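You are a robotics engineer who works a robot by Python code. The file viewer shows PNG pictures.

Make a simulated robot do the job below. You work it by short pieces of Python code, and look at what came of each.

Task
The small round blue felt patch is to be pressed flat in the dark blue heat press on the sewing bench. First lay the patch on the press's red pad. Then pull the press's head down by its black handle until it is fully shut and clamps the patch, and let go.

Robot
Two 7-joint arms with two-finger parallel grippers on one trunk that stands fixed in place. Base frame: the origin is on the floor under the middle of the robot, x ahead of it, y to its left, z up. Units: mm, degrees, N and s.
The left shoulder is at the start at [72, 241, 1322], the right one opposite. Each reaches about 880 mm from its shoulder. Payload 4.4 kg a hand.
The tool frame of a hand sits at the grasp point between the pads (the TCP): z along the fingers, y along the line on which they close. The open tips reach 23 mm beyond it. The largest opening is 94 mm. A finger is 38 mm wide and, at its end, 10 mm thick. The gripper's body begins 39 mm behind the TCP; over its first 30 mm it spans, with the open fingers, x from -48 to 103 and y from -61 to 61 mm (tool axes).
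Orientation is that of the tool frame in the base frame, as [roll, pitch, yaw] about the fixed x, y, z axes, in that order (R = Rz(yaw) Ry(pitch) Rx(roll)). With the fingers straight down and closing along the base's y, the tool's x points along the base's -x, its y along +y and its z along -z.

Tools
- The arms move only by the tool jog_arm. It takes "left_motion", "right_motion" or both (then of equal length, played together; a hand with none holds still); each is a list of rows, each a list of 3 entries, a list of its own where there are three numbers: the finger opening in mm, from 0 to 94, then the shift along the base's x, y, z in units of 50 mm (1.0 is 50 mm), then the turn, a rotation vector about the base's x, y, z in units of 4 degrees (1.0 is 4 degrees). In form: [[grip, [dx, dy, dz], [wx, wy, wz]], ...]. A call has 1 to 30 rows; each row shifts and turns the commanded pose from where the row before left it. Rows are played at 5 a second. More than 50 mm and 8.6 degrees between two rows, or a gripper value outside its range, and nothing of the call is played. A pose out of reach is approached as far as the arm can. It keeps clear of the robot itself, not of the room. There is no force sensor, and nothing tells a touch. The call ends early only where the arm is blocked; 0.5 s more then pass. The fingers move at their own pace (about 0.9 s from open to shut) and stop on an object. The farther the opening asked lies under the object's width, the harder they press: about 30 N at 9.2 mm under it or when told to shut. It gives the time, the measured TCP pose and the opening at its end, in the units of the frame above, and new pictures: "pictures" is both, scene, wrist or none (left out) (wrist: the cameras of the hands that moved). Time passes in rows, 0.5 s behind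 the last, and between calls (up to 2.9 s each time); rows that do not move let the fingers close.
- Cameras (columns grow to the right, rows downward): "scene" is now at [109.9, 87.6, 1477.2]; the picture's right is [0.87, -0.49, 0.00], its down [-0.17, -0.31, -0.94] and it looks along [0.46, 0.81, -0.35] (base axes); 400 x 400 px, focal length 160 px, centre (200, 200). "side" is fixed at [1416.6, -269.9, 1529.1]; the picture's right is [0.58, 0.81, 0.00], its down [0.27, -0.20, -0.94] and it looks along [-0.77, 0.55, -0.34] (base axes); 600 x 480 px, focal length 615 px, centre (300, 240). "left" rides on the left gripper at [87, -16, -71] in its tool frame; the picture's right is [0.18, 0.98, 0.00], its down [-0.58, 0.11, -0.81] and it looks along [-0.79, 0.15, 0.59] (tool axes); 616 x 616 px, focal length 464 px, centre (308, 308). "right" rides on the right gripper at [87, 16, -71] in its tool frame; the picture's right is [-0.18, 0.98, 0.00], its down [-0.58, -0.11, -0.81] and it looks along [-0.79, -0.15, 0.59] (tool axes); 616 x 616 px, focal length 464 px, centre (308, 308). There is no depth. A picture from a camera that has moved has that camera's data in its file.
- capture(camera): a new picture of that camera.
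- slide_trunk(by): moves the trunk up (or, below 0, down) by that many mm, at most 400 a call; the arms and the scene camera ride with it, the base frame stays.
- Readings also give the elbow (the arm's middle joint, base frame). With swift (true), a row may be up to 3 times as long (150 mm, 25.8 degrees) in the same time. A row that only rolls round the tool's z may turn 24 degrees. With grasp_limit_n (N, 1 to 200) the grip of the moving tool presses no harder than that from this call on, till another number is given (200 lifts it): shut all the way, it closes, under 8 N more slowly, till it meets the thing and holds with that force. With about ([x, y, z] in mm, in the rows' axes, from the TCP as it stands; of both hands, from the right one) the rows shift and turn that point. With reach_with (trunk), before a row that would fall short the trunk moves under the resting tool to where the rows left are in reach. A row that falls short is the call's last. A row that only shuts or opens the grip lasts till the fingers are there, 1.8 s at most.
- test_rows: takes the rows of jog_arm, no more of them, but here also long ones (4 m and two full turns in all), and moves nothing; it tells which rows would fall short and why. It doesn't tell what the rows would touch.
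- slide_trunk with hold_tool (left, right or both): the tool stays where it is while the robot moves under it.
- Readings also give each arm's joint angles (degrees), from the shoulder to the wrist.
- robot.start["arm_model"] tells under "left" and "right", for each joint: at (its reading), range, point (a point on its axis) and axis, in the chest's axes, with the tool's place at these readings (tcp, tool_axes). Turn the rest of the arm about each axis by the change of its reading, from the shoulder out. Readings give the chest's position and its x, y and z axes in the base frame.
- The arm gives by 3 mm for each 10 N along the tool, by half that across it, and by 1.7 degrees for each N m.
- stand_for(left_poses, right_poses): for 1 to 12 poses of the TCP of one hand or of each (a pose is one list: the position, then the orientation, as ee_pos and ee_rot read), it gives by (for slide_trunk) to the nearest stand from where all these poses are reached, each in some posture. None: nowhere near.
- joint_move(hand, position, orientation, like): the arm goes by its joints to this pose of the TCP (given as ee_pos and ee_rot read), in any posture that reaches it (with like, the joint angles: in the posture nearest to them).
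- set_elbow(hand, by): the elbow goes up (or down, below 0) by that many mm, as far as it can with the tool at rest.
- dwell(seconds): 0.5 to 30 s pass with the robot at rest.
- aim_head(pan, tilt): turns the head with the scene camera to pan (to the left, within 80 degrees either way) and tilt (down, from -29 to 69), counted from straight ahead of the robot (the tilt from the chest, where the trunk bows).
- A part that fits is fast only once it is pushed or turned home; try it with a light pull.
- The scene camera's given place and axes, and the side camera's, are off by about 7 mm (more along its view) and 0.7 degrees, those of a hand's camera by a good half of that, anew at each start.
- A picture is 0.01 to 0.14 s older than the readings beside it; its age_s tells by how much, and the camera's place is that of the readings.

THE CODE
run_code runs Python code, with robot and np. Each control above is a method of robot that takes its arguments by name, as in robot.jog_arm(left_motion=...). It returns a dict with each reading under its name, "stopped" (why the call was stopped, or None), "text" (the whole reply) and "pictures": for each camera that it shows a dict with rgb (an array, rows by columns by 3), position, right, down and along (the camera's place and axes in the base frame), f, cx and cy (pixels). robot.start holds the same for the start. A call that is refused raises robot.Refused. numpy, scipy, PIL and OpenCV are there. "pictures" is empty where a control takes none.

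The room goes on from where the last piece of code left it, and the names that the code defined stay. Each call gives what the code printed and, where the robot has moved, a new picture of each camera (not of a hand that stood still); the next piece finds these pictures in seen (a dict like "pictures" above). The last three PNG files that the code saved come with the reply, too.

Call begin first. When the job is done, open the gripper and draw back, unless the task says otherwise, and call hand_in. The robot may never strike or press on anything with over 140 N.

Request:
begin()

```text
The code runs in /workdir/runs/start0.
t: 0.0
left_ee_pos: [280.2, 364.1, 1468.8]
left_ee_rot: [179.9, 0.0, -180.0]
left_grip_width: 93.8
left_joint angles: [63.1, 111.3, -13.8, 124.7, -41.8, 114.1, -129.2]
left_elbow: [69.2, 590.8, 1467.6]
right_ee_pos: [450.6, 88.9, 1391.6]
right_ee_rot: [-179.9, 0.0, 180.0]
right_grip_width: 93.9
right_joint angles: [106.2, 28.4, -59.9, 92.9, -70.7, 103.7, -88.6]
right_elbow: [429.3, -246.8, 1459.8]
trunk travel left (down, up): [-319.0, 69.0]
chest position: [32.6, 0.4, 1311.1]
chest axes: [[0.9999, 0.0, -0.0107], [0.0, 1.0, 0.0], [0.0107, 0.0, 0.9999]]
head pan, tilt: [60.4, 20.8]
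at 0 s; pictures: scene, right, left, side
```

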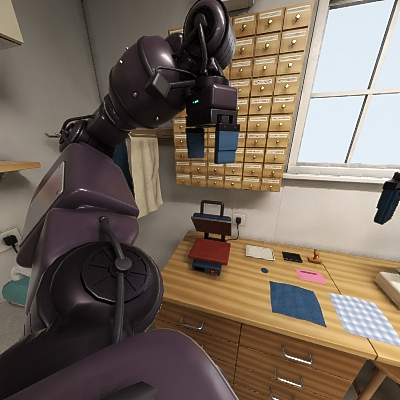

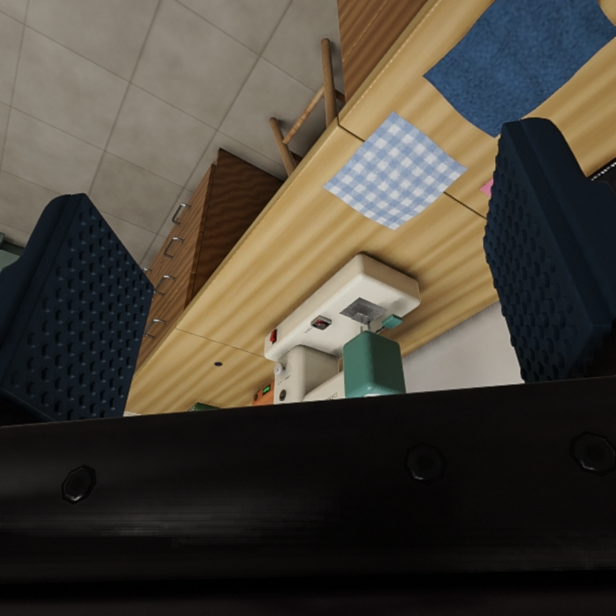

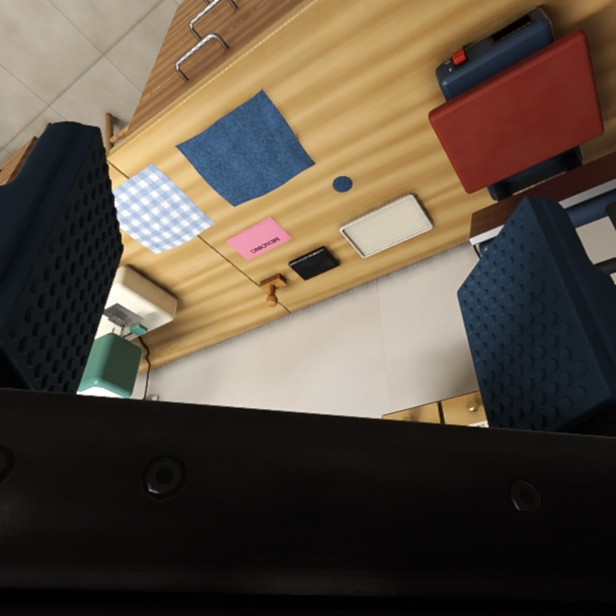

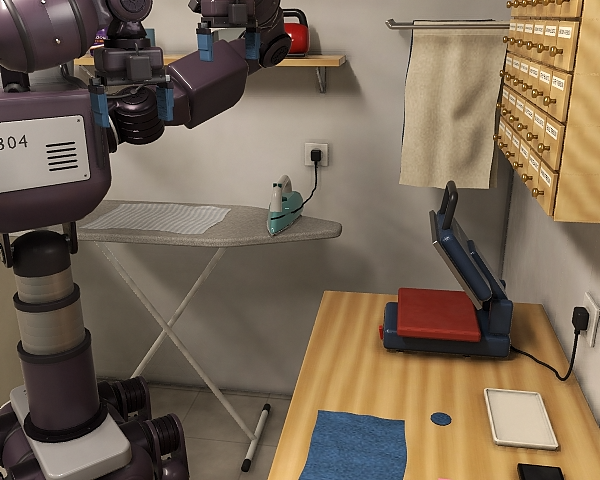

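```python
from PIL import Image
import cv2, json
S=robot.start
for k,v in S.items():
    if k not in('pictures','text'): print(k,v)
for k,p in S['pictures'].items():
    print(k,{a:b for a,b in p.items() if a!='rgb'})
def crop(p,box,name,s=4):
    im=Image.fromarray(np.asarray(p['rgb']).astype(np.uint8)).crop(box)
    im=im.resize((int(im.width*s),int(im.height*s)),Image.LANCZOS); im.save(name)
P0=S['pictures']
crop(P0['side'],(360,160,600,460),'a.png',3.5)
crop(P0['scene'],(170,185,330,320),'b.png',6)
crop(P0['left'],(316,0,616,300),'c.png',3.3)
```

```text
stopped None
t 0.0
left_ee_pos [280.2, 364.1, 1468.8]
left_ee_rot [179.9, 0.0, -180.0]
left_grip_width 93.8
left_joint angles [63.1, 111.3, -13.8, 124.7, -41.8, 114.1, -129.2]
left_elbow [69.2, 590.8, 1467.6]
right_ee_pos [450.6, 88.9, 1391.6]
right_ee_rot [-179.9, 0.0, 180.0]
right_grip_width 93.9
right_joint angles [106.2, 28.4, -59.9, 92.9, -70.7, 103.7, -88.6]
right_elbow [429.3, -246.8, 1459.8]
trunk travel left (down, up) [-319.0, 69.0]
chest position [32.6, 0.4, 1311.1]
chest axes [[0.9999, 0.0, -0.0107], [0.0, 1.0, 0.0], [0.0107, 0.0, 0.9999]]
head pan, tilt [60.4, 20.8]
arm_model {'left': {'at': [63.11, 111.35, -13.81, 124.72, -41.83, 114.07, -129.16], 'range': [[-66.0, 170.0], [-23.0, 147.0], [-147.0, 147.0], [2.0, 144.0], [-164.0, 164.0], [-115.0, 115.0], [-172.0, 172.0]], 'point': [[20.0, 170.8, 0.0], [39.5, 241.2, 11.4], [32.2, 347.2, 48.1], [35.9, 587.8, 156.6], [109.3, 530.3, 224.1], [243.8, 364.0, 321.4], [244.4, 364.0, 266.4]], 'axis': [[0.0, -0.9553, -0.2955], [0.4523, -0.2636, 0.852], [0.0647, -0.9431, -0.3261], [0.7559, 0.2596, -0.601], [-0.5723, 0.7078, -0.414], [0.7753, 0.6316, 0.0082], [-0.0106, 0.0001, 0.9999]], 'slides': [False, False, False, False, False, False, False], 'tcp': [245.5, 363.9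, 159.4], 'tool_axes': [[-0.9999, -0.0001, -0.0106], [-0.0001, 1.0, -0.0001], [0.0106, -0.0001, -0.9999]]}, 'right': {'at': [106.24, 28.36, -59.91, 92.85, -70.67, 103.75, -88.59], 'range': [[-66.0, 170.0], [-23.0, 147.0], [-147.0, 147.0], [2.0, 144.0], [-164.0, 164.0], [-115.0, 115.0], [-172.0, 172.0]], 'point': [[20.0, -170.8, 0.0], [41.0, -236.5, 26.7], [146.8, -248.2, 62.6], [394.3, -244.8, 154.3], [421.2, -139.2, 191.1], [415.1, 89.0, 247.0], [415.7, 89.0, 192.0]], 'axis': [[0.0, -0.9553, 0.2955], [0.2797, -0.2837, -0.9172], [0.9419, -0.104, 0.3194], [-0.3353, -0.2325, 0.913], [-0.0262, 0.971, 0.2376], [-0.9997, -0.0243, -0.0107], [0.0107, 0.0003, -0.9999]], 'slides': [False, False, False, False, False, False, False], 'tcp': [416.8, 89.0, 85.0], 'tool_axes': [[-0.9999, 0.0002, -0.0107], [0.0002, 1.0, 0.0003], [0.0107, 0.0003, -0.9999]]}}
scene {'position': array([ 109.9,   87.6, 1477.2]), 'right': array([ 0.8697, -0.4935,  0.    ]), 'down': array([-0.1749, -0.3082, -0.9351]), 'along': array([ 0.4615,  0.8133, -0.3543]), 'f': 159.6, 'cx': 200.0, 'cy': 200.0, 'age_s': 0.047}
right {'position': array([ 363.3,  105. , 1464.2]), 'right': array([1.854e-01, 9.827e-01, 2.000e-04]), 'down': array([ 0.5813, -0.1099,  0.8063]), 'along': array([ 0.7923, -0.1495, -0.5916]), 'f': 464.4, 'cx': 308.0, 'cy': 308.0, 'age_s': 0.047}
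left {'position': array([ 194.3,  348.7, 1539.5]), 'right': array([-0.1831,  0.9831, -0.002 ]), 'down': array([0.58  , 0.1097, 0.8072]), 'along': array([ 0.7938,  0.1467, -0.5903]), 'f': 464.4, 'cx': 308.0, 'cy': 308.0, 'age_s': 0.019}
side {'position': array([1416.6, -269.9, 1529.1]), 'right': array([0.5826, 0.8128, 0.    ]), 'down': array([ 0.2731, -0.1957, -0.9419]), 'along': array([-0.7655,  0.5487, -0.336 ]), 'f': 614.8, 'cx': 300.0, 'cy': 240.0, 'age_s': 0.064}
at 0 s; pictures: a.png, b.png, c.png
```

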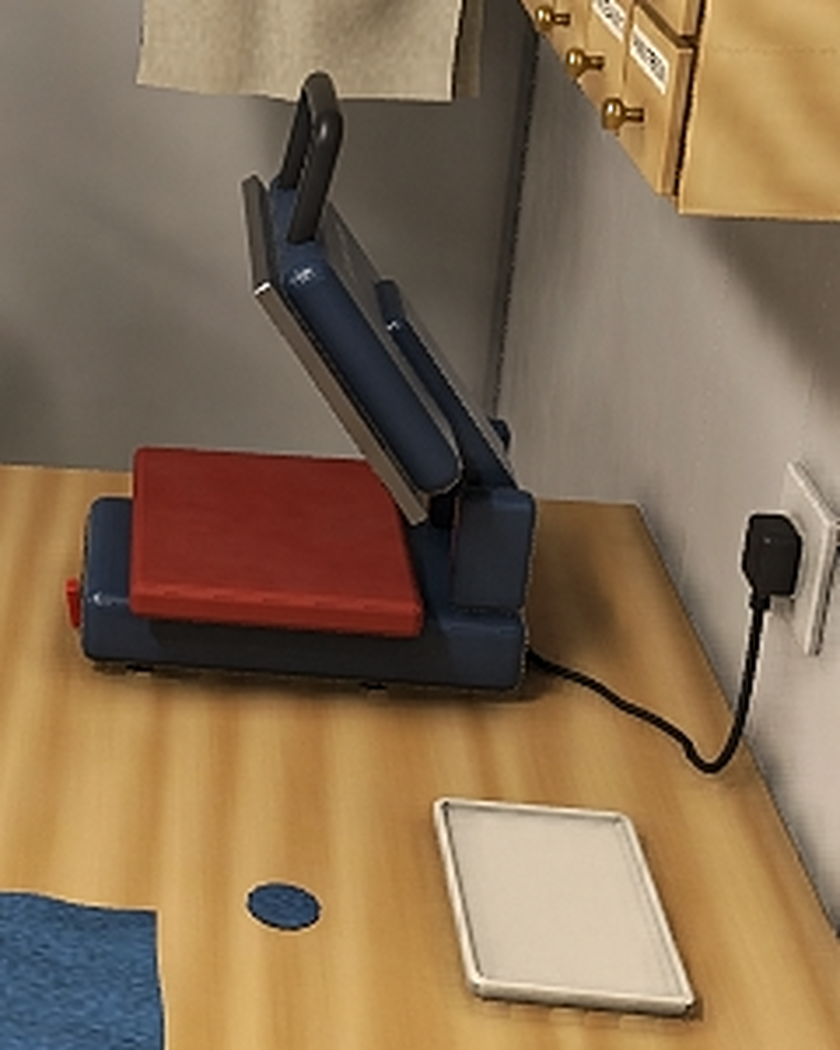

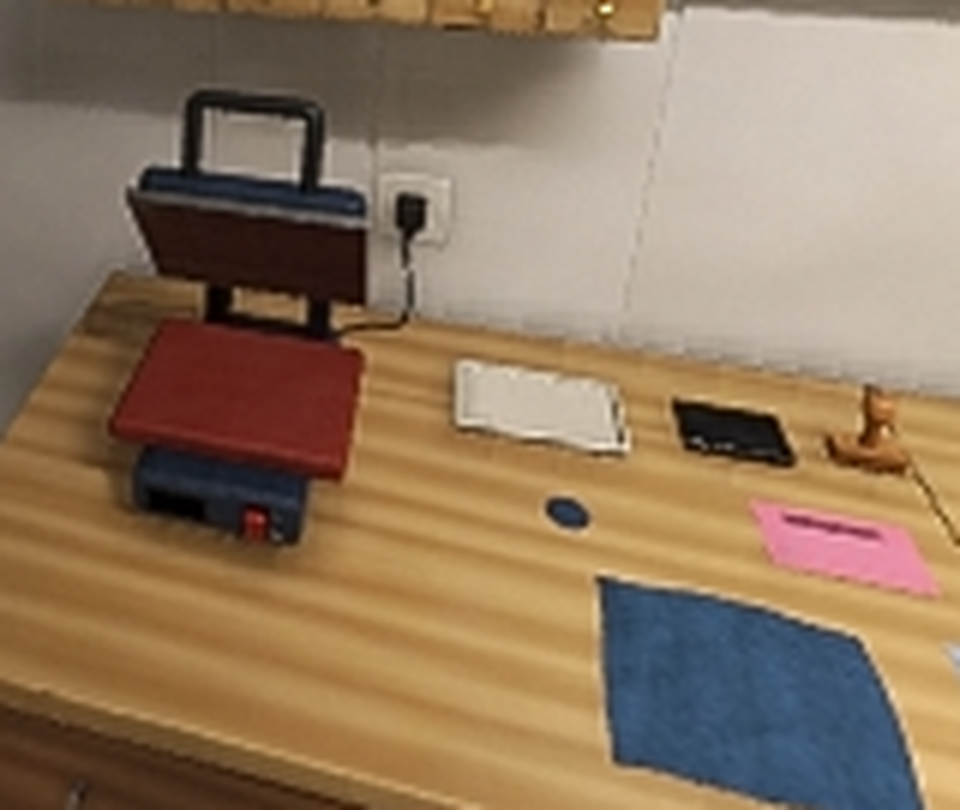

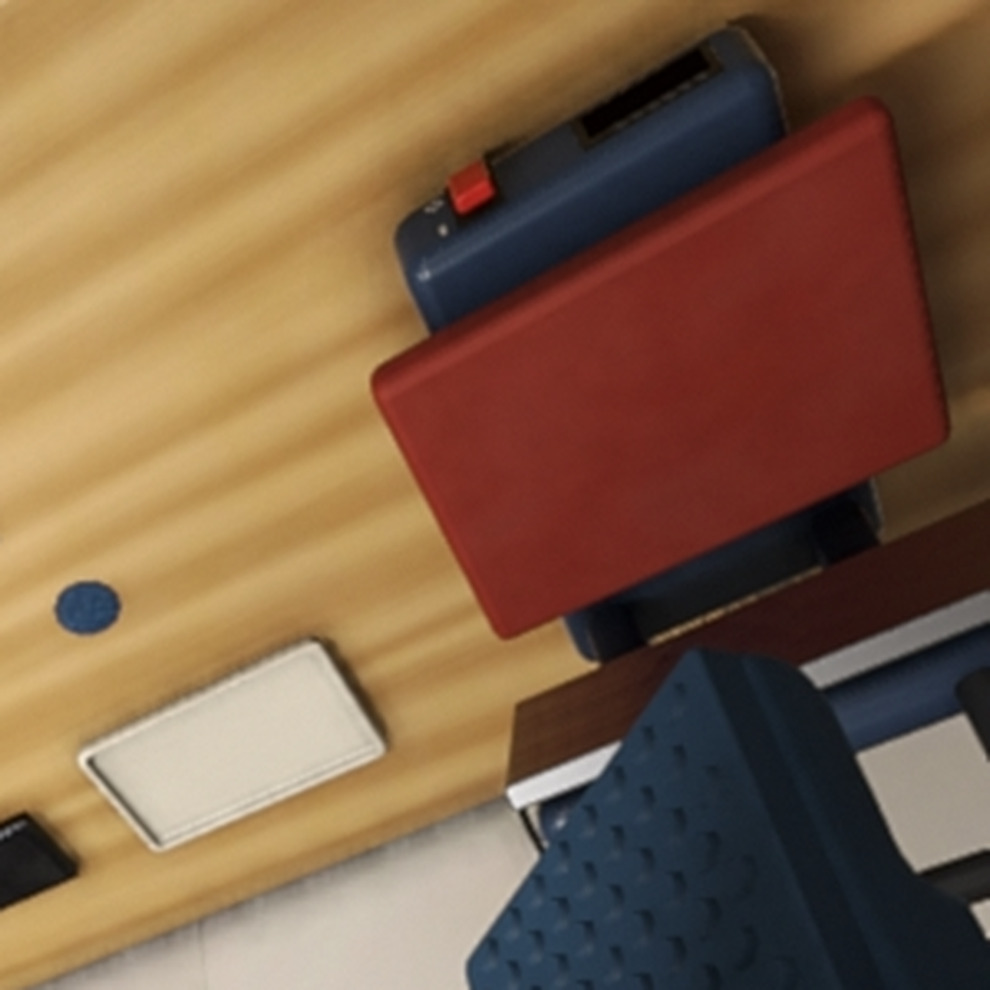

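```python
def ray(p,u,v):
    d=p['along']+p['right']*(u-p['cx'])/p['f']+p['down']*(v-p['cy'])/p['f']
    return np.array(p['position'],float),d/np.linalg.norm(d)
def tri(*obs):
    A=np.zeros((3,3));b=np.zeros(3);rs=[]
    for p,u,v in obs:
        o,d=ray(p,u,v);M=np.eye(3)-np.outer(d,d);A+=M;b+=M@o;rs.append((o,M))
    x=np.linalg.solve(A,b)
    return x.round(1),[round(float(np.linalg.norm(M@(x-o))),1) for o,M in rs]
def onz(p,u,v,z):
    o,d=ray(p,u,v);return (o+d*(z-o[2])/d[2]).round(1)
def proj(p,X):
    d=np.array(X,float)-p['position'];z=d@p['along']
    return np.array([p['cx']+p['f']*(d@p['right'])/z,p['cy']+p['f']*(d@p['down'])/z])
si=lambda x,y:(P0['side'],360+x/3.5,160+y/3.5)
sc=lambda x,y:(P0['scene'],170+x/6,185+y/6)
le=lambda x,y:(P0['left'],316+x/3.3,y/3.3)
print('patch',tri(si(284,906),sc(568,513),le(88,607)))
print('pad front right',tri(si(133,590),sc(345,462),le(383,385)))
print('pad front left',tri(si(138,451),sc(112,423),le(885,115)))
print('pad back right',tri(si(420,603),sc(362,350),le(503,636)))
print('pad back left',tri(sc(165,322),le(945,435)))
print('plate front right',tri(si(258,290),sc(365,222),le(512,795)))
print('plate front left',tri(si(248,178),sc(130,190)))
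print('handle right',tri(si(328,118),sc(315,108)))
print('handle left',tri(si(315,85),sc(197,98)))
print('handle foot right',tri(si(303,238),sc(310,188)))
print('tray',tri(si(437,802),sc(457,362),le(318,640)),tri(si(472,990),sc(628,450),le(80,755)))
```

```text
patch (array([764.8, 520.8, 803.9]), [10.7, 12.4, 2.0])
pad front right (array([558.7, 603.8, 884.6]), [8.6, 11.3, 6.3])
pad front left (array([408.4, 754.5, 883.9]), [10.2, 13.5, 4.8])
pad back right (array([681.2, 725.5, 886.5]), [13.0, 14.1, 3.4])
pad back left (array([563.5, 929.7, 822.2]), [3.5, 3.5])
plate front right (array([ 605.5,  648.1, 1089.1]), [7.9, 10.5, 3.4])
plate front left (array([ 457.5,  795.3, 1093.1]), [10.8, 10.8])
handle right (array([ 595.1,  707.5, 1178.4]), [12.2, 12.2])
handle left (array([ 520.7,  782.7, 1173.9]), [9.7, 9.7])
handle foot right (array([ 589. ,  700.9, 1104. ]), [11.1, 11.1])
tray (array([762.5, 662.4, 835.4]), [10.0, 25.7, 19.2]) (array([875.6, 541.2, 811.2]), [8.0, 11.3, 3.6])
at 0 s; pictures: none, as the robot has not moved
```

```python
from scipy.spatial.transform import Rotation as Rot
U=np.array([1,1,0])/2**.5; V=np.array([-1,1,0])/2**.5; Z=np.array([0,0,1.])
def uvz(X): X=np.array(X,float); return np.array([X@U,X@V,X[2]]).round(1)
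def xyz(u,v,z): return u*U+v*V+z*Z
c=tri(si(682,212),sc(657,38));print('cab corner',c,uvz(c[0]))
for px in [(325,291),(268,480),(541,304),(600,428)]:
    X=onz(P0['side'],*px,804);print(X,uvz(X))
for n,X in dict(patch=[764.8, 520.8, 803.9],fr=[558.7, 603.8, 884.6],fl=[408.4, 754.5, 883.9],br=[681.2, 725.5, 886.5],plfr=[605.5,648.1,1089.1],plfl=[457.5,795.3,1093.1],hr=[595.1,707.5,1178.4],hl=[520.7,782.7,1173.9]).items(): print(n,uvz(X))
def Rtool(yaw,tilt):
    # yaw: heading of "forward" (tool -x when vertical); tilt>0 swings the fingers toward forward
    return Rot.from_euler('z',yaw,degrees=True)*Rot.from_euler('y',-tilt,degrees=True)*Rot.from_euler('xyz',[180,0,180],degrees=True)
def pose(X,R): return [float(a) for a in list(X)+list(R.as_euler('xyz',degrees=True))]
print(Rtool(45,20).as_matrix().round(2))
for t in (0,15,25):
    print(t,robot.stand_for(left_poses=[pose([765,521,828],Rtool(45,t))]))
    print(t,robot.stand_for(left_poses=[pose([530,725,910],Rtool(45,t))]))
```

```text
cab corner (array([ 895.7,  598. , 1221.8]), [8.8, 8.8]) [1056.2 -210.5 1221.8]
[157.4 720.3 804. ] [620.6 398.  804. ]
[706.4 173.2 804. ] [ 622. -377.  804.]
[ 566.8 1145.   804. ] [1210.4  408.8  804. ]
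[954.5 759.  804. ] [1211.6 -138.2  804. ]
patch [ 909.1 -172.5  803.9]
fr [822.   31.9 884.6]
fl [822.3 244.7 883.9]
br [994.7  31.3 886.5]
plfr [ 886.4   30.1 1089.1]
plfl [ 885.9  238.9 1093.1]
hr [ 921.1   79.5 1178.4]
hl [ 921.6  185.3 1173.9]
[[-0.66 -0.71  0.24]
 [-0.66  0.71  0.24]
 [-0.34  0.   -0.94]]
0 {'stopped': None, 'text': 'by: -300.0', 'by': -300.0, 'pictures': {}}
0 {'stopped': None, 'text': 'by: -300.0', 'by': -300.0, 'pictures': {}}
15 {'stopped': None, 'text': 'by: -300.0', 'by': -300.0, 'pictures': {}}
15 {'stopped': None, 'text': 'by: -200.0', 'by': -200.0, 'pictures': {}}
25 {'stopped': None, 'text': 'by: -300.0', 'by': -300.0, 'pictures': {}}
25 {'stopped': None, 'text': 'by: -200.0', 'by': -200.0, 'pictures': {}}
at 0 s; pictures: scene, side
```

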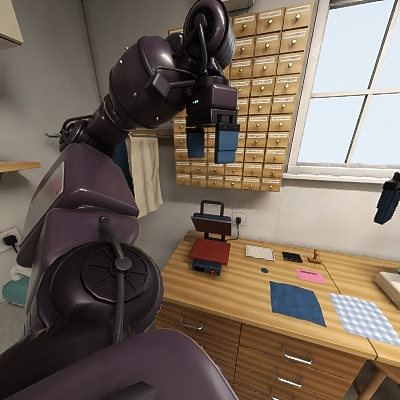

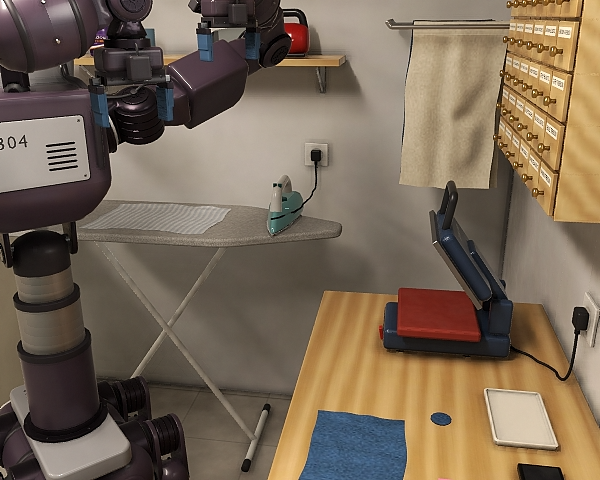

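```python
for n,a,b in [('plug',(316,155),(10,240)),('shelf',(345,58),(40,165)),('iron',(285,215),(15,290)),('towel',(400,184),(135,218)),('rail',(390,23),(48,135))]:
    c=tri((P0['side'],*a),(P0['scene'],*b));print(n,c,uvz(c[0]))
r=robot.aim_head(pan=0,tilt=35)
crop(r['pictures']['scene'],(0,0,400,400),'a.png',2)
r=robot.aim_head(pan=45,tilt=30)
print(r['text'])
```

```text
plug (array([-336.3, 1051.6, 1061.2]), [11.8, 11.8]) [ 505.8  981.4 1061.2]
shelf (array([-140.5, 1017.8, 1397.5]), [21.1, 21.1]) [ 620.3  819.  1397.5]
iron (array([-333.2,  918.7,  871.1]), [1.1, 1.1]) [414.  885.2 871.1]
towel (array([ 188.3,  958.9, 1078.9]), [9.7, 9.7]) [ 811.2  544.9 1078.9]
rail (array([-121.8, 1190.2, 1510. ]), [12.1, 12.1]) [ 755.5  927.7 1510. ]
t: 3.2
left_ee_pos: [280.2, 364.1, 1468.8]
left_ee_rot: [179.9, 0.0, -180.0]
left_grip_width: 93.8
left_joint angles: [63.1, 111.3, -13.8, 124.7, -41.8, 114.1, -129.2]
left_elbow: [69.2, 590.8, 1467.6]
right_ee_pos: [450.5, 88.9, 1391.6]
right_ee_rot: [-179.9, 0.0, 180.0]
right_grip_width: 93.9
right_joint angles: [106.2, 28.4, -59.9, 92.9, -70.7, 103.7, -88.6]
right_elbow: [429.3, -246.8, 1459.8]
trunk travel left (down, up): [-319.0, 69.0]
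chest position: [32.6, 0.4, 1311.1]
chest axes: [[0.9999, 0.0, -0.0107], [0.0, 1.0, 0.0], [0.0107, 0.0, 0.9999]]
head pan, tilt: [45.0, 30.0]
at 3 s; pictures: scene, side, a.png
```

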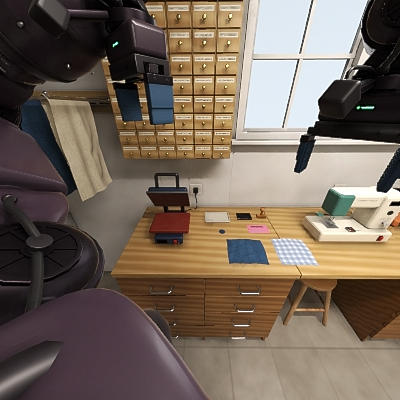

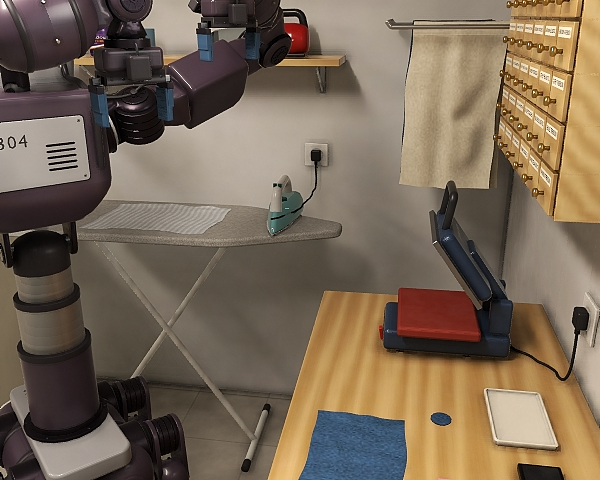

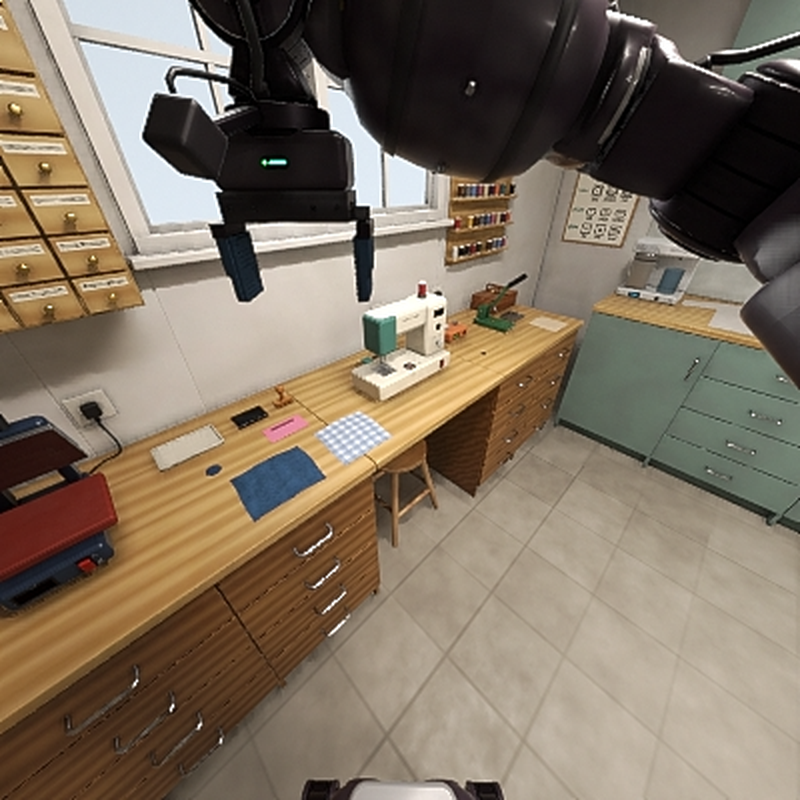

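```python
last=r
def cur(h='left'):
    return np.array(last[h+'_ee_pos'],float),Rot.from_euler('xyz',last[h+'_ee_rot'],degrees=True)
def show(r,h='left'):
    p=np.array(r[h+'_ee_pos']);print('t',r['t'],'stopped',r['stopped'],'pos',p,'uvz',uvz(p),'rot',r[h+'_ee_rot'],'grip',r[h+'_grip_width'],'\n  joints',r[h+'_joint angles'],'elbow',r[h+'_elbow'],'chest',r['chest position'],r['trunk travel left (down, up)'])
def rows_to(p0,R0,p1,R1,g,step=30,astep=6):
    dp=np.array(p1,float)-p0; w=(R1*R0.inv()).as_rotvec(degrees=True)
    n=max(1,int(np.ceil(max(np.linalg.norm(dp)/step,np.linalg.norm(w)/astep))))
    return [[float(g),[float(a) for a in dp/n/50],[float(a) for a in w/n/4]] for _ in range(n)]
def play(rows,h='left',**kw):
    global last
    for i in range(0,len(rows),30):
        last=robot.jog_arm(**{h+'_motion':rows[i:i+30]},**kw)
        if last['stopped']: print(last['text']);break
    show(last,h);return last
def go(p1,R1,g,h='left',step=30,astep=6,**kw):
    p0,R0=cur(h);return play(rows_to(p0,R0,p1,R1 if R1 is not None else R0,g,step,astep),h,**kw)
p0,R0=cur('right')
rows=rows_to(p0,R0,[430,-220,1391],R0,94)
print(robot.test_rows(right_motion=rows)['text'])
play(rows,'right')
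last=robot.slide_trunk(by=-300);print(last['text'])
```

```text
every row is in reach
t 6.0 stopped None pos [ 430.2 -221.2 1389.8] uvz [ 147.8 -460.6 1389.8] rot [-179.9, 0.0, 180.0] grip 93.9 
  joints [95.2, 76.9, -57.8, 119.6, -61.0, 103.5, -110.7] elbow [283.8, -524.2, 1458.1] chest [32.5, -0.4, 1309.6] [-319.0, 69.0]
t: 10.3
left_ee_pos: [399.6, 363.8, 1112.0]
left_ee_rot: [179.8, -20.3, 180.0]
left_grip_width: 93.8
left_joint angles: [107.7, 143.3, -27.2, 132.6, -27.6, 114.6, -140.7]
left_elbow: [167.3, 542.2, 1191.1]
right_ee_pos: [430.0, -219.8, 1091.2]
right_ee_rot: [-179.8, 0.1, 179.8]
right_grip_width: 93.9
right_joint angles: [131.7, 80.6, -18.1, 142.5, -32.7, 115.3, -69.8]
right_elbow: [516.8, -506.2, 1083.0]
trunk travel left (down, up): [-19.0, 369.0]
chest position: [221.4, -0.0, 1011.8]
chest axes: [[0.6785, 0.0, -0.7346], [0.0, 1.0, 0.0], [0.7346, -0.0001, 0.6785]]
head pan, tilt: [45.0, 30.0]
the left hand was carried 120.0 mm aside
at 10 s; pictures: scene, right, left, side
```

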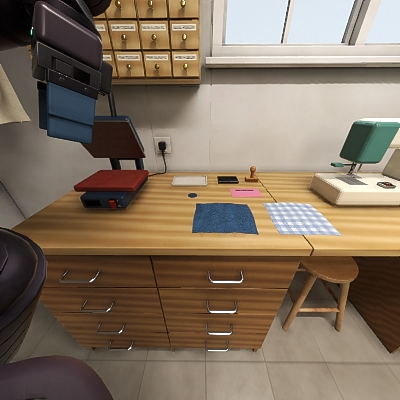

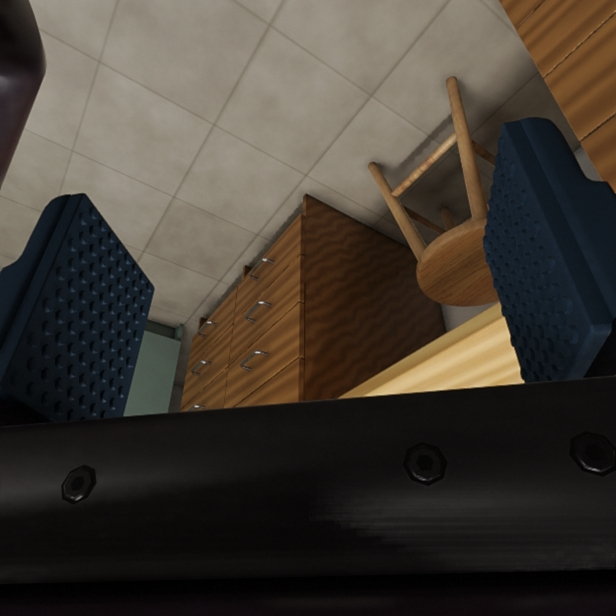

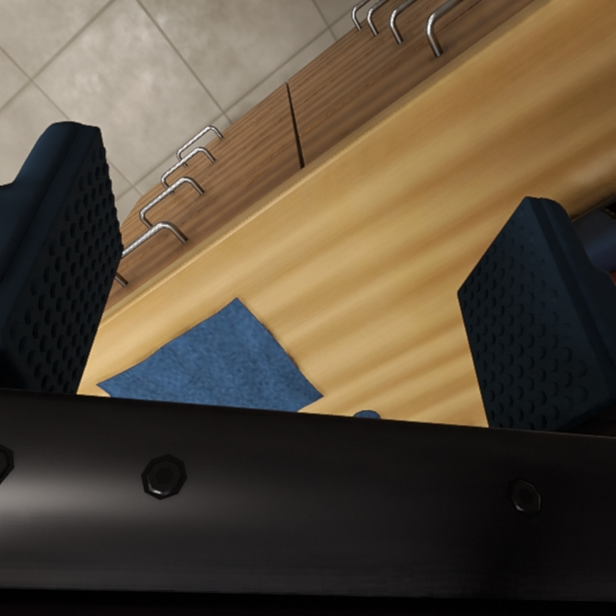

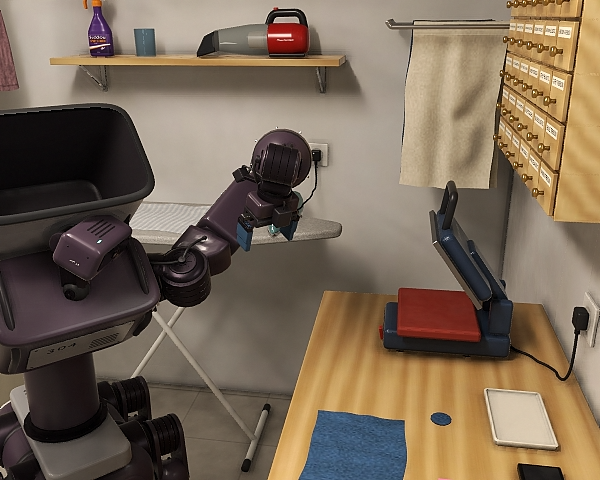

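```python
views=[]
p0,R0=cur()
T=xyz(690,130,1090)
rows=rows_to(p0,R0,T,Rtool(45,25),94)
print(robot.test_rows(left_motion=rows)['text'])
r=play(rows,pictures='both');views.append(r['pictures']['left'])
```

```text
left hand would fall short: row 4, 5, 6, 7, 8, 9, 10, 11 (row 4: joint 2, 6 at its end (1 is at the shoulder); short by 20.0 mm and 6.0 degrees; another posture of the arm reaches the last pose; with reach_with the robot looks for a place from which the rows are in reach)
t 11.6 stopped None pos [ 399.6  423.6 1102.5] uvz [ 582.1   17.  1102.5] rot [176.3, -8.1, -167.5] grip 93.8 
  joints [123.4, 146.9, -41.3, 131.7, -42.1, 115.0, -138.2] elbow [130.9, 554.4, 1142.8] chest [222.1, -0.3, 1010.5] [-19.0, 369.0]
at 12 s; pictures: scene, left, side
```

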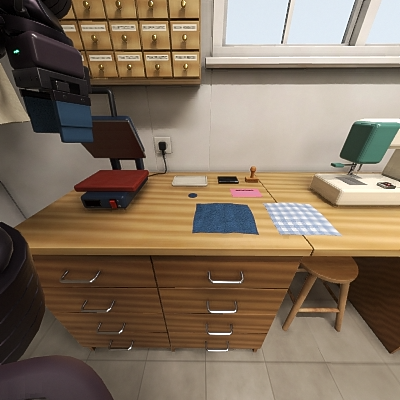

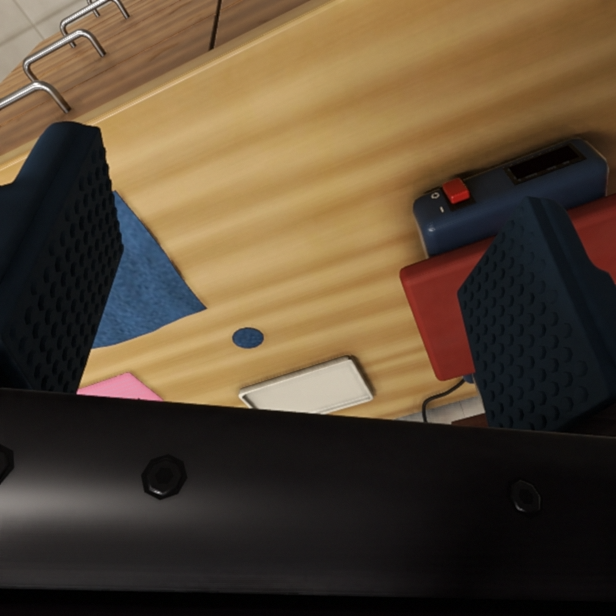

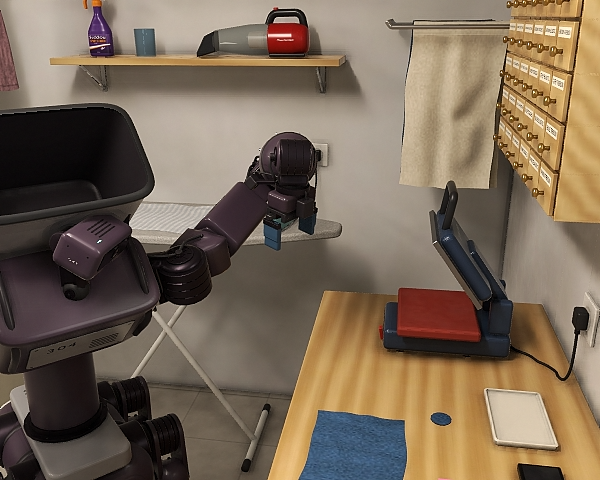

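```python
from scipy.optimize import least_squares
AM=S['arm_model']
def fk(q,h='left',rd=None,full=False):
    rd=rd or last
    m=AM[h];R=np.eye(3);t=np.zeros(3);pts=[]
    for i in range(7):
        a=np.array(m['axis'][i]);p=np.array(m['point'][i])
        Ri=Rot.from_rotvec(a/np.linalg.norm(a)*np.radians(q[i]-m['at'][i])).as_matrix()
        pts.append(R@p+t)
        t=R@(p-Ri@p)+t;R=R@Ri
    C=np.array(rd['chest axes']).T;c=np.array(rd['chest position'])
    X=C@(R@np.array(m['tcp'])+t)+c;Rt=C@R@np.array(m['tool_axes']).T
    if full: return X,Rot.from_matrix(Rt),[C@p+c for p in pts]
    return X,Rot.from_matrix(Rt)
X,R,pts=fk(last['left_joint angles'],full=True);print(X,R.as_euler('xyz',degrees=True),np.round(pts))
rng=np.array(AM['left']['range'])
def ik(X,R,q0,h='left',rd=None,w=0.02,marg=2):
    def f(q):
        x,r=fk(q,h,rd);return np.r_[x-X,(r*R.inv()).as_rotvec(degrees=True)*4,w*(q-q0)]
    s=least_squares(f,np.clip(q0,rng[:,0]+marg+.1,rng[:,1]-marg-.1),bounds=(rng[:,0]+marg,rng[:,1]-marg),max_nfev=60)
    return s.x,np.linalg.norm(s.fun[:6])
def sols(X,R,n=12,rd=None):
    rs=np.random.RandomState(0);out=[]
    for i in range(n):
        q0=rng.mean(1)+(rs.rand(7)-.5)*(rng[:,1]-rng[:,0])*.8
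        q,e=ik(X,R,q0,rd=rd)
        if e<2: out.append(q)
    for q in sorted(out,key=lambda q:q[2]): print(q.round(0),'elbow',fk(q,rd=rd,full=True)[2][3].round(0),'marg',np.minimum(q-rng[:,0],rng[:,1]-q).min().round(0))
    return out
for n,X,R in [('view',xyz(690,130,1090),Rtool(45,25)),('patch',xyz(909,-172,828),Rtool(45,20)),('pad',xyz(890,138,910),Rtool(45,30))]:
    print(n);sols(X,R)
```

```text
[ 401.42226044  422.6465776  1104.43204146] [ 176.34818453   -7.98421294 -167.41388607] [[ 236.  170.  996.]
 [ 272.  234. 1004.]
 [ 222.  329. 1040.]
 [ 129.  553. 1144.]
 [ 228.  525. 1197.]
 [ 426.  418. 1265.]
 [ 417.  419. 1210.]]
view
[ 147.   46.   62.  127.  -96. -113.  -96.] elbow [ 615.  349. 1113.] marg 2.0
[ 147.   46.   62.  127.  -96. -113.  -96.] elbow [ 615.  349. 1113.] marg 2.0
[ 150.   45.   62.  127.  -97. -110.  -96.] elbow [ 614.  337. 1129.] marg 5.0
[ -26.   66.  116.  125.   95. -113.   51.] elbow [  85.  590. 1018.] marg 2.0
[ -26.   66.  116.  125.   95. -113.   51.] elbow [  85.  590. 1018.] marg 2.0
[ -38.   62.  119.  126.  -81.  102. -130.] elbow [  49.  568. 1064.] marg 13.0
[ -64.   49.  119.  126.  -71.   76. -137.] elbow [   6.  488. 1190.] marg 2.0
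patch
[  86.  101.  -45.   98. -103.   74. -108.] elbow [ 399.  587. 1034.] marg 41.0
[  61.   84.   -3.   97. -118.   92. -115.] elbow [398. 583. 923.] marg 23.0
[   9.  137.    2.   93.  -72.   41. -110.] elbow [ 443.  497. 1181.] marg 10.0
[  61.   76.    5.   97.   53. -100.   60.] elbow [406. 567. 875.] marg 15.0
[  9. 133.   6.  93. 103. -45.  72.] elbow [ 435.  513. 1168.] marg 14.0
[  62.   70.    9.   97.   48. -104.   57.] elbow [412. 553. 848.] marg 11.0
[  63.   69.   11.   97.   46. -106.   55.] elbow [415. 547. 838.] marg 9.0
[  66.   59.   18.   97.   34. -113.   46.] elbow [433. 510. 794.] marg 2.0
[  95.   20.   56.   98.  -34. -113.  -10.] elbow [562. 264. 764.] marg 2.0
[ 95.  20.  56.  98. 146. 113. 170.] elbow [563. 264. 765.] marg 2.0
[ 103.   15.   66.   99.  -45. -106.  -19.] elbow [588. 220. 799.] marg 9.0
[113.  11.  77.  99. -56. -97. -26.] elbow [610. 183. 847.] marg 18.0
pad
[ 94. 145. -83. 106. 100. -36.  41.] elbow [ 189.  542. 1202.] marg 2.0
[  93.  145.  -82.  106.  -79.   35. -140.] elbow [ 192.  540. 1204.] marg 2.0
[  26.   62.   69.  105.   47. -107.   22.] elbow [232. 578. 820.] marg 8.0
[  32.   59.   69.  105.   41. -112.   18.] elbow [258. 567. 799.] marg 3.0
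[  33.   59.   69.  105.   41. -112.   18.] elbow [259. 567. 799.] marg 3.0
[  35.   59.   69.  105.   39. -113.   16.] elbow [268. 563. 793.] marg 2.0
[  -9.   70.   73.  104. -114.   84. -142.] elbow [149. 607. 948.] marg 30.0
[ -10.   71.   73.  104. -113.   83. -142.] elbow [147. 607. 953.] marg 30.0
[ -31.   74.   78.  104. -105.   69. -137.] elbow [ 134.  606. 1035.] marg 35.0
[ 102.   44.   86.  106.  -39. -113.  -55.] elbow [573. 403. 852.] marg 2.0
[ 113.   43.   90.  106.  -49. -105.  -64.] elbow [603. 382. 904.] marg 10.0
at 12 s; pictures: none, as the robot has not moved
```

```python
def go(p1,R1,g,h='left',step=30,astep=6,force=False,**kw):
    p0,R0=cur(h);rows=rows_to(p0,R0,p1,R1 if R1 is not None else R0,g,step,astep)
    t=robot.test_rows(**{h+'_motion':rows[:30]})['text']
    if 'every row is in reach' not in t and not force:
        print('NOT PLAYED:',t);return None
    return play(rows,h,**kw)
r=go(xyz(760,-100,1020),Rtool(30,5),94,pictures='both')
if r: views.append(r['pictures']['left'])
```

```text
t 13.7 stopped None pos [ 611.2  464.9 1021.7] uvz [ 760.9 -103.4 1021.7] rot [-179.8, 4.9, -149.9] grip 93.8 
  joints [111.1, 123.8, -49.5, 115.5, -69.5, 93.9, -123.2] elbow [280.3, 591.7, 1131.8] chest [220.8, -0.5, 1011.3] [-19.0, 369.0]
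at 14 s; pictures: scene, left, side
```

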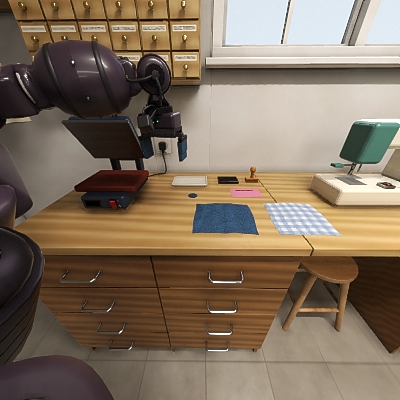

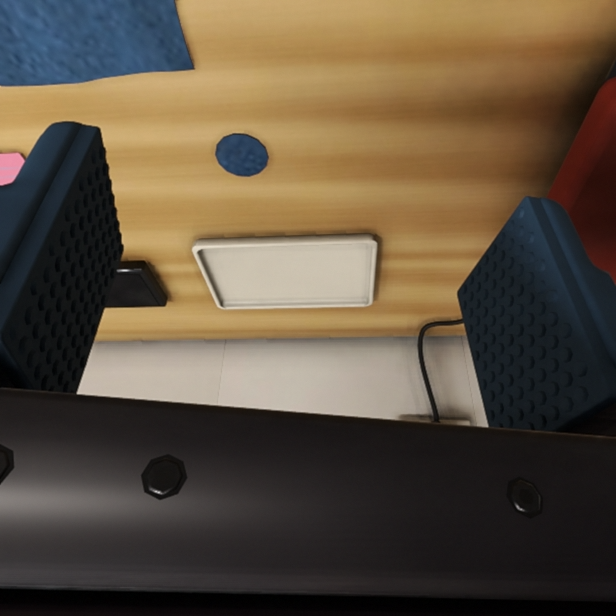

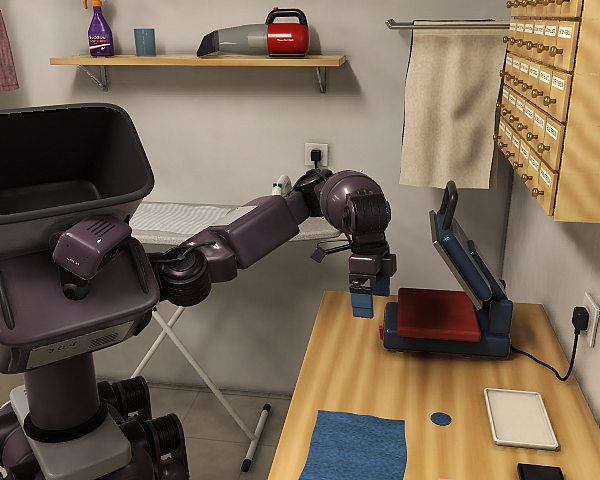

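```python
r=go(xyz(820,-160,1030),Rtool(95,15),94,pictures='both')
if r: views.append(r['pictures']['left'])
```

```text
t 17.1 stopped None pos [ 690.9  466.9 1030.6] uvz [ 818.7 -158.4 1030.6] rot [-179.8, 14.8, -84.9] grip 93.8 
  joints [113.8, 102.8, -45.7, 102.3, -88.5, 115.1, -56.7] elbow [400.4, 581.1, 1084.2] chest [217.7, 0.4, 1013.7] [-19.0, 369.0]
at 17 s; pictures: scene, left, side
```

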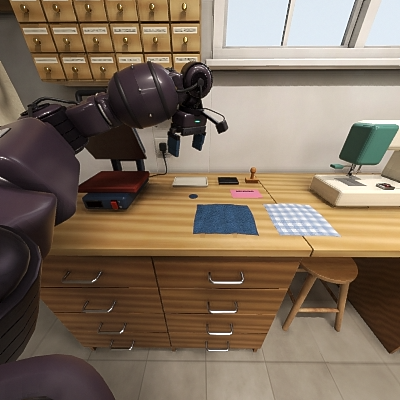

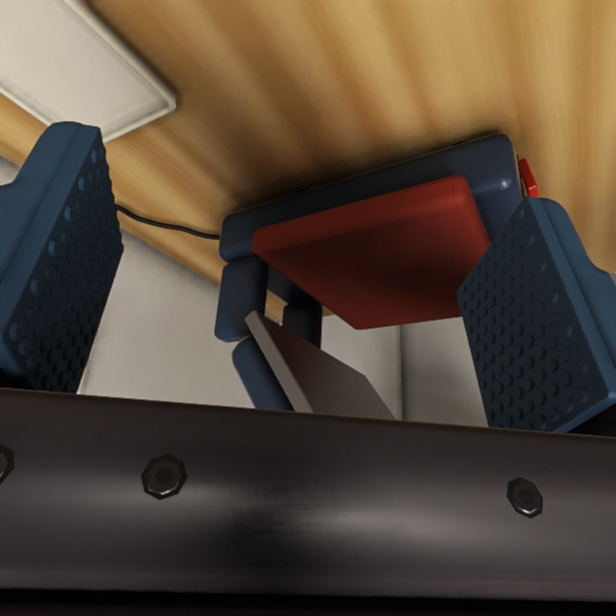

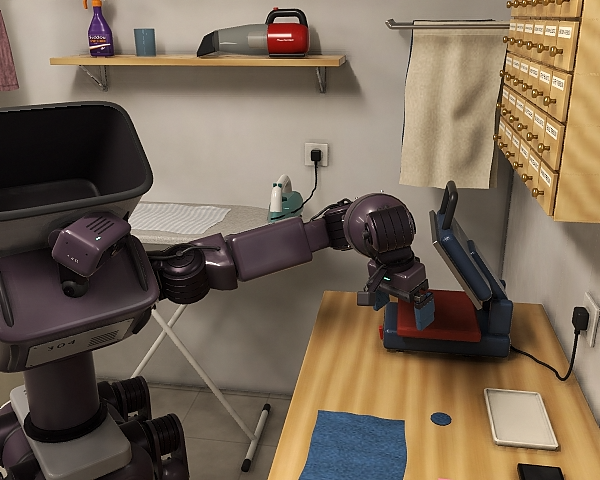

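```python
for i,(X,R) in enumerate([(xyz(860,-235,940),Rtool(80,5)),(xyz(850,-172,920),Rtool(45,10)),(xyz(840,-140,940),Rtool(5,5))]):
    r=go(X,R,94,pictures='both')
    if r:
        views.append(r['pictures']['left']);crop(views[-1],(0,0,616,616),'v%d.png'%i,1)
print(len(views))
```

```text
t 19.2 stopped None pos [773.5 442.3 940.7] uvz [ 859.7 -234.2  940.7] rot [179.8, 5.2, -99.9] grip 93.8 
  joints [108.0, 91.9, -47.5, 91.2, -90.8, 102.5, -73.0] elbow [457.1, 557.1, 1036.6] chest [219.0, 1.0, 1015.1] [-24.0, 365.0]
t 20.9 stopped None pos [723.5 479.4 919.1] uvz [ 850.6 -172.6  919.1] rot [180.0, 10.1, -135.2] grip 93.8 
  joints [97.5, 106.2, -47.2, 103.0, -88.3, 86.6, -108.3] elbow [381.7, 584.4, 1075.9] chest [219.2, 1.0, 1015.1] [-24.0, 365.0]
t 22.8 stopped None pos [693.5 495.6 939.5] uvz [ 840.8 -139.9  939.5] rot [-179.9, 5.1, -174.9] grip 93.8 
  joints [95.1, 113.5, -46.7, 103.1, -76.4, 83.5, -153.9] elbow [343.9, 591.2, 1106.9] chest [219.1, 1.0, 1015.1] [-24.0, 365.0]
6
at 23 s; pictures: scene, left, side, v0.png, v1.png, v2.png
```

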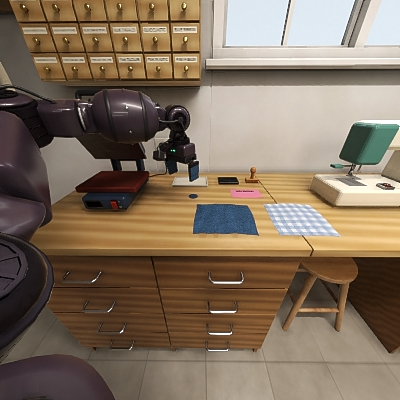

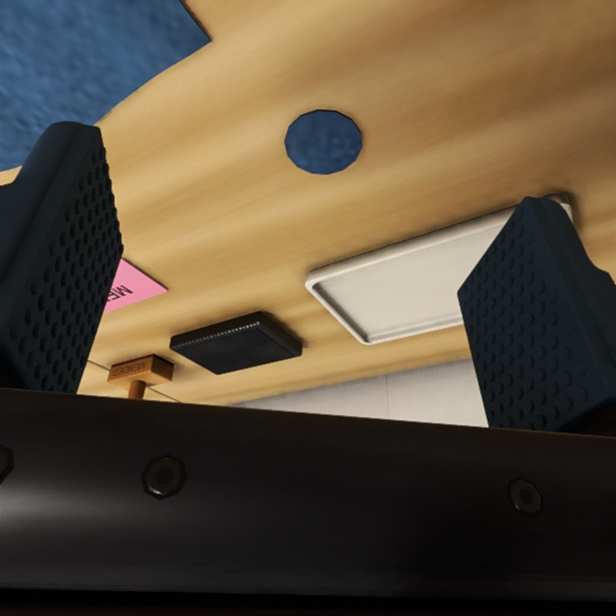

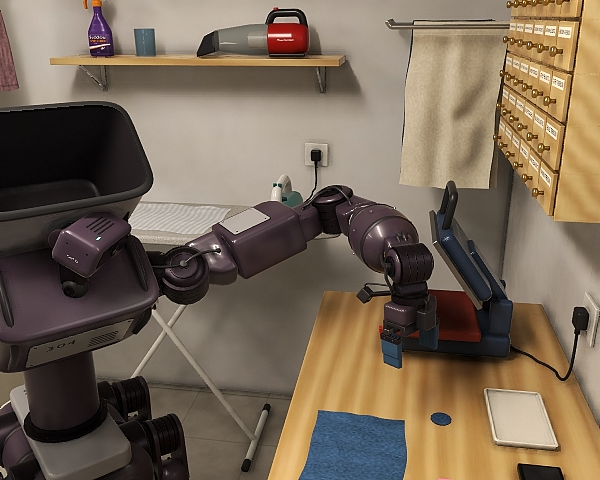

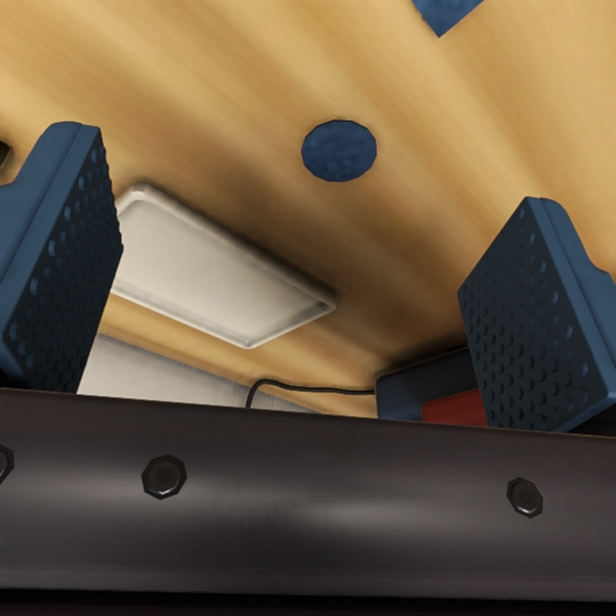

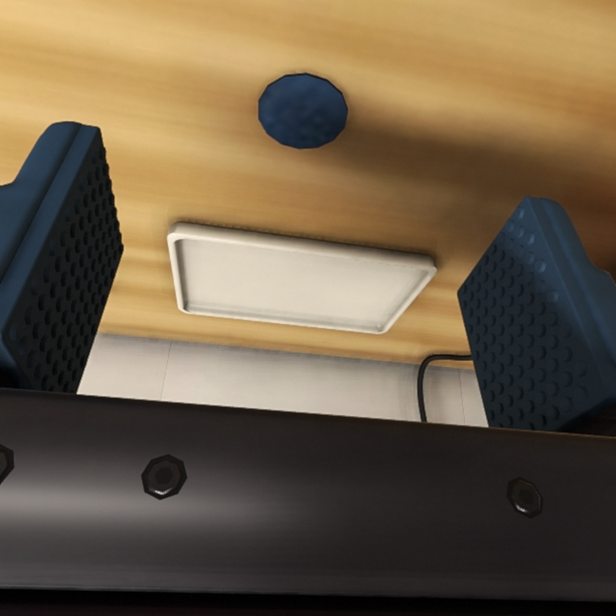

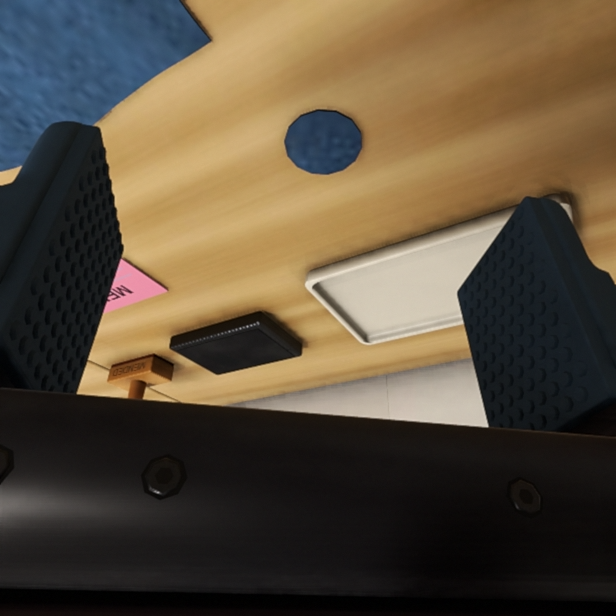

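```python
def patch_contour(p,guess):
    rgb=np.asarray(p['rgb']).astype(float)
    s=cv2.GaussianBlur(rgb[...,0]-rgb[...,2],(0,0),0.6)
    u,v=proj(p,guess).astype(int)
    up=4
    x0,y0=max(u-70,0),max(v-70,0)
    sub=s[y0:v+70,x0:u+70]
    sub=cv2.resize(sub,None,fx=up,fy=up,interpolation=cv2.INTER_CUBIC)
    m=(sub<25).astype(np.uint8)
    cs,_=cv2.findContours(m,cv2.RETR_EXTERNAL,cv2.CHAIN_APPROX_NONE)
    c=max(cs,key=lambda c:cv2.pointPolygonTest(c,(float((u-x0)*up),float((v-y0)*up)),True))
    return (c[:,0,:]+.5)/up+[x0,y0]
PG=[764.8,520.8,803.9]
pv=[P0['left'],views[0],views[1],views[3],views[4],views[5]]
cons=[patch_contour(p,PG) for p in pv]
def backp(p,c,z):
    d=p['along'][None]+np.outer((c[:,0]-p['cx'])/p['f'],p['right'])+np.outer((c[:,1]-p['cy'])/p['f'],p['down'])
    return p['position']+d*((z-p['position'][2])/d[:,2])[:,None]
def circ(P):
    A=np.c_[2*P[:,:2],np.ones(len(P))];s=np.linalg.lstsq(A,(P[:,:2]**2).sum(1),rcond=None)[0];return s[:2],np.sqrt(s[2]+s[:2]@s[:2])
obs=[]
for p,c in zip(pv,cons):
    cc,rr=circ(backp(p,c,804));print(cc.round(1),rr.round(1));obs.append((p,*proj(p,[*cc,804])))
print(tri(*obs),tri(*obs[2:]))
crop(views[4],(243,50,363,170),'a.png',8)
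```

```text
[765.9 522.7] 18.9
[764.8 523.5] 19.7
[760.1 521. ] 20.1
[758.3 519. ] 20.5
[757.6 518.6] 20.4
[757.1 521.8] 20.3
(array([759.3, 520.7, 805.4]), [4.5, 3.0, 0.4, 2.4, 3.0, 2.8]) (array([758.9, 520.9, 802.6]), [1.8, 0.9, 1.1, 1.3])
at 23 s; pictures: a.png
```

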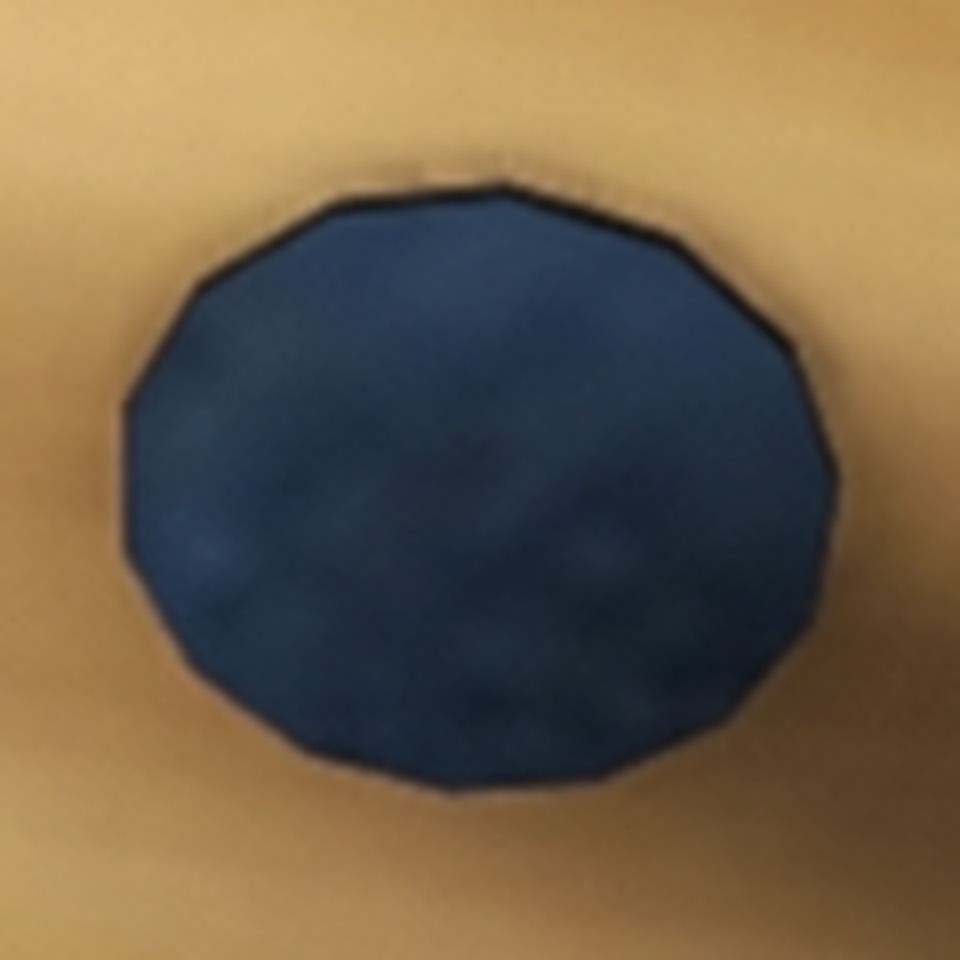

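```python
def mosaic(items,name,half=20,s=8,cols=4):
    W=2*half*s;rows=(len(items)+cols-1)//cols
    M=Image.new('RGB',(W*cols,W*rows))
    for i,(p,u,v) in enumerate(items):
        im=Image.fromarray(np.asarray(p['rgb']).astype(np.uint8)).crop((u-half,v-half,u+half,v+half)).resize((W,W),Image.BICUBIC)
        a=np.array(im);c=half*s;a[c,c-8:c+9]=[255,0,255];a[c-8:c+9,c]=[255,0,255];a[0,:]=255;a[:,0]=255
        M.paste(Image.fromarray(a),((i%cols)*W,(i//cols)*W))
    M.save(name)
mosaic([(P0['left'],315,163),(views[0],206,308),(views[1],193,69),(views[3],440,37),(views[5],212,41)],'a.png',half=15,s=8,cols=5)
crop(views[3],(0,100,200,400),'b.png',3.5)
crop(views[3],(430,170,616,450),'c.png',3.5)
```

```text
at 23 s; pictures: a.png, b.png, c.png
```

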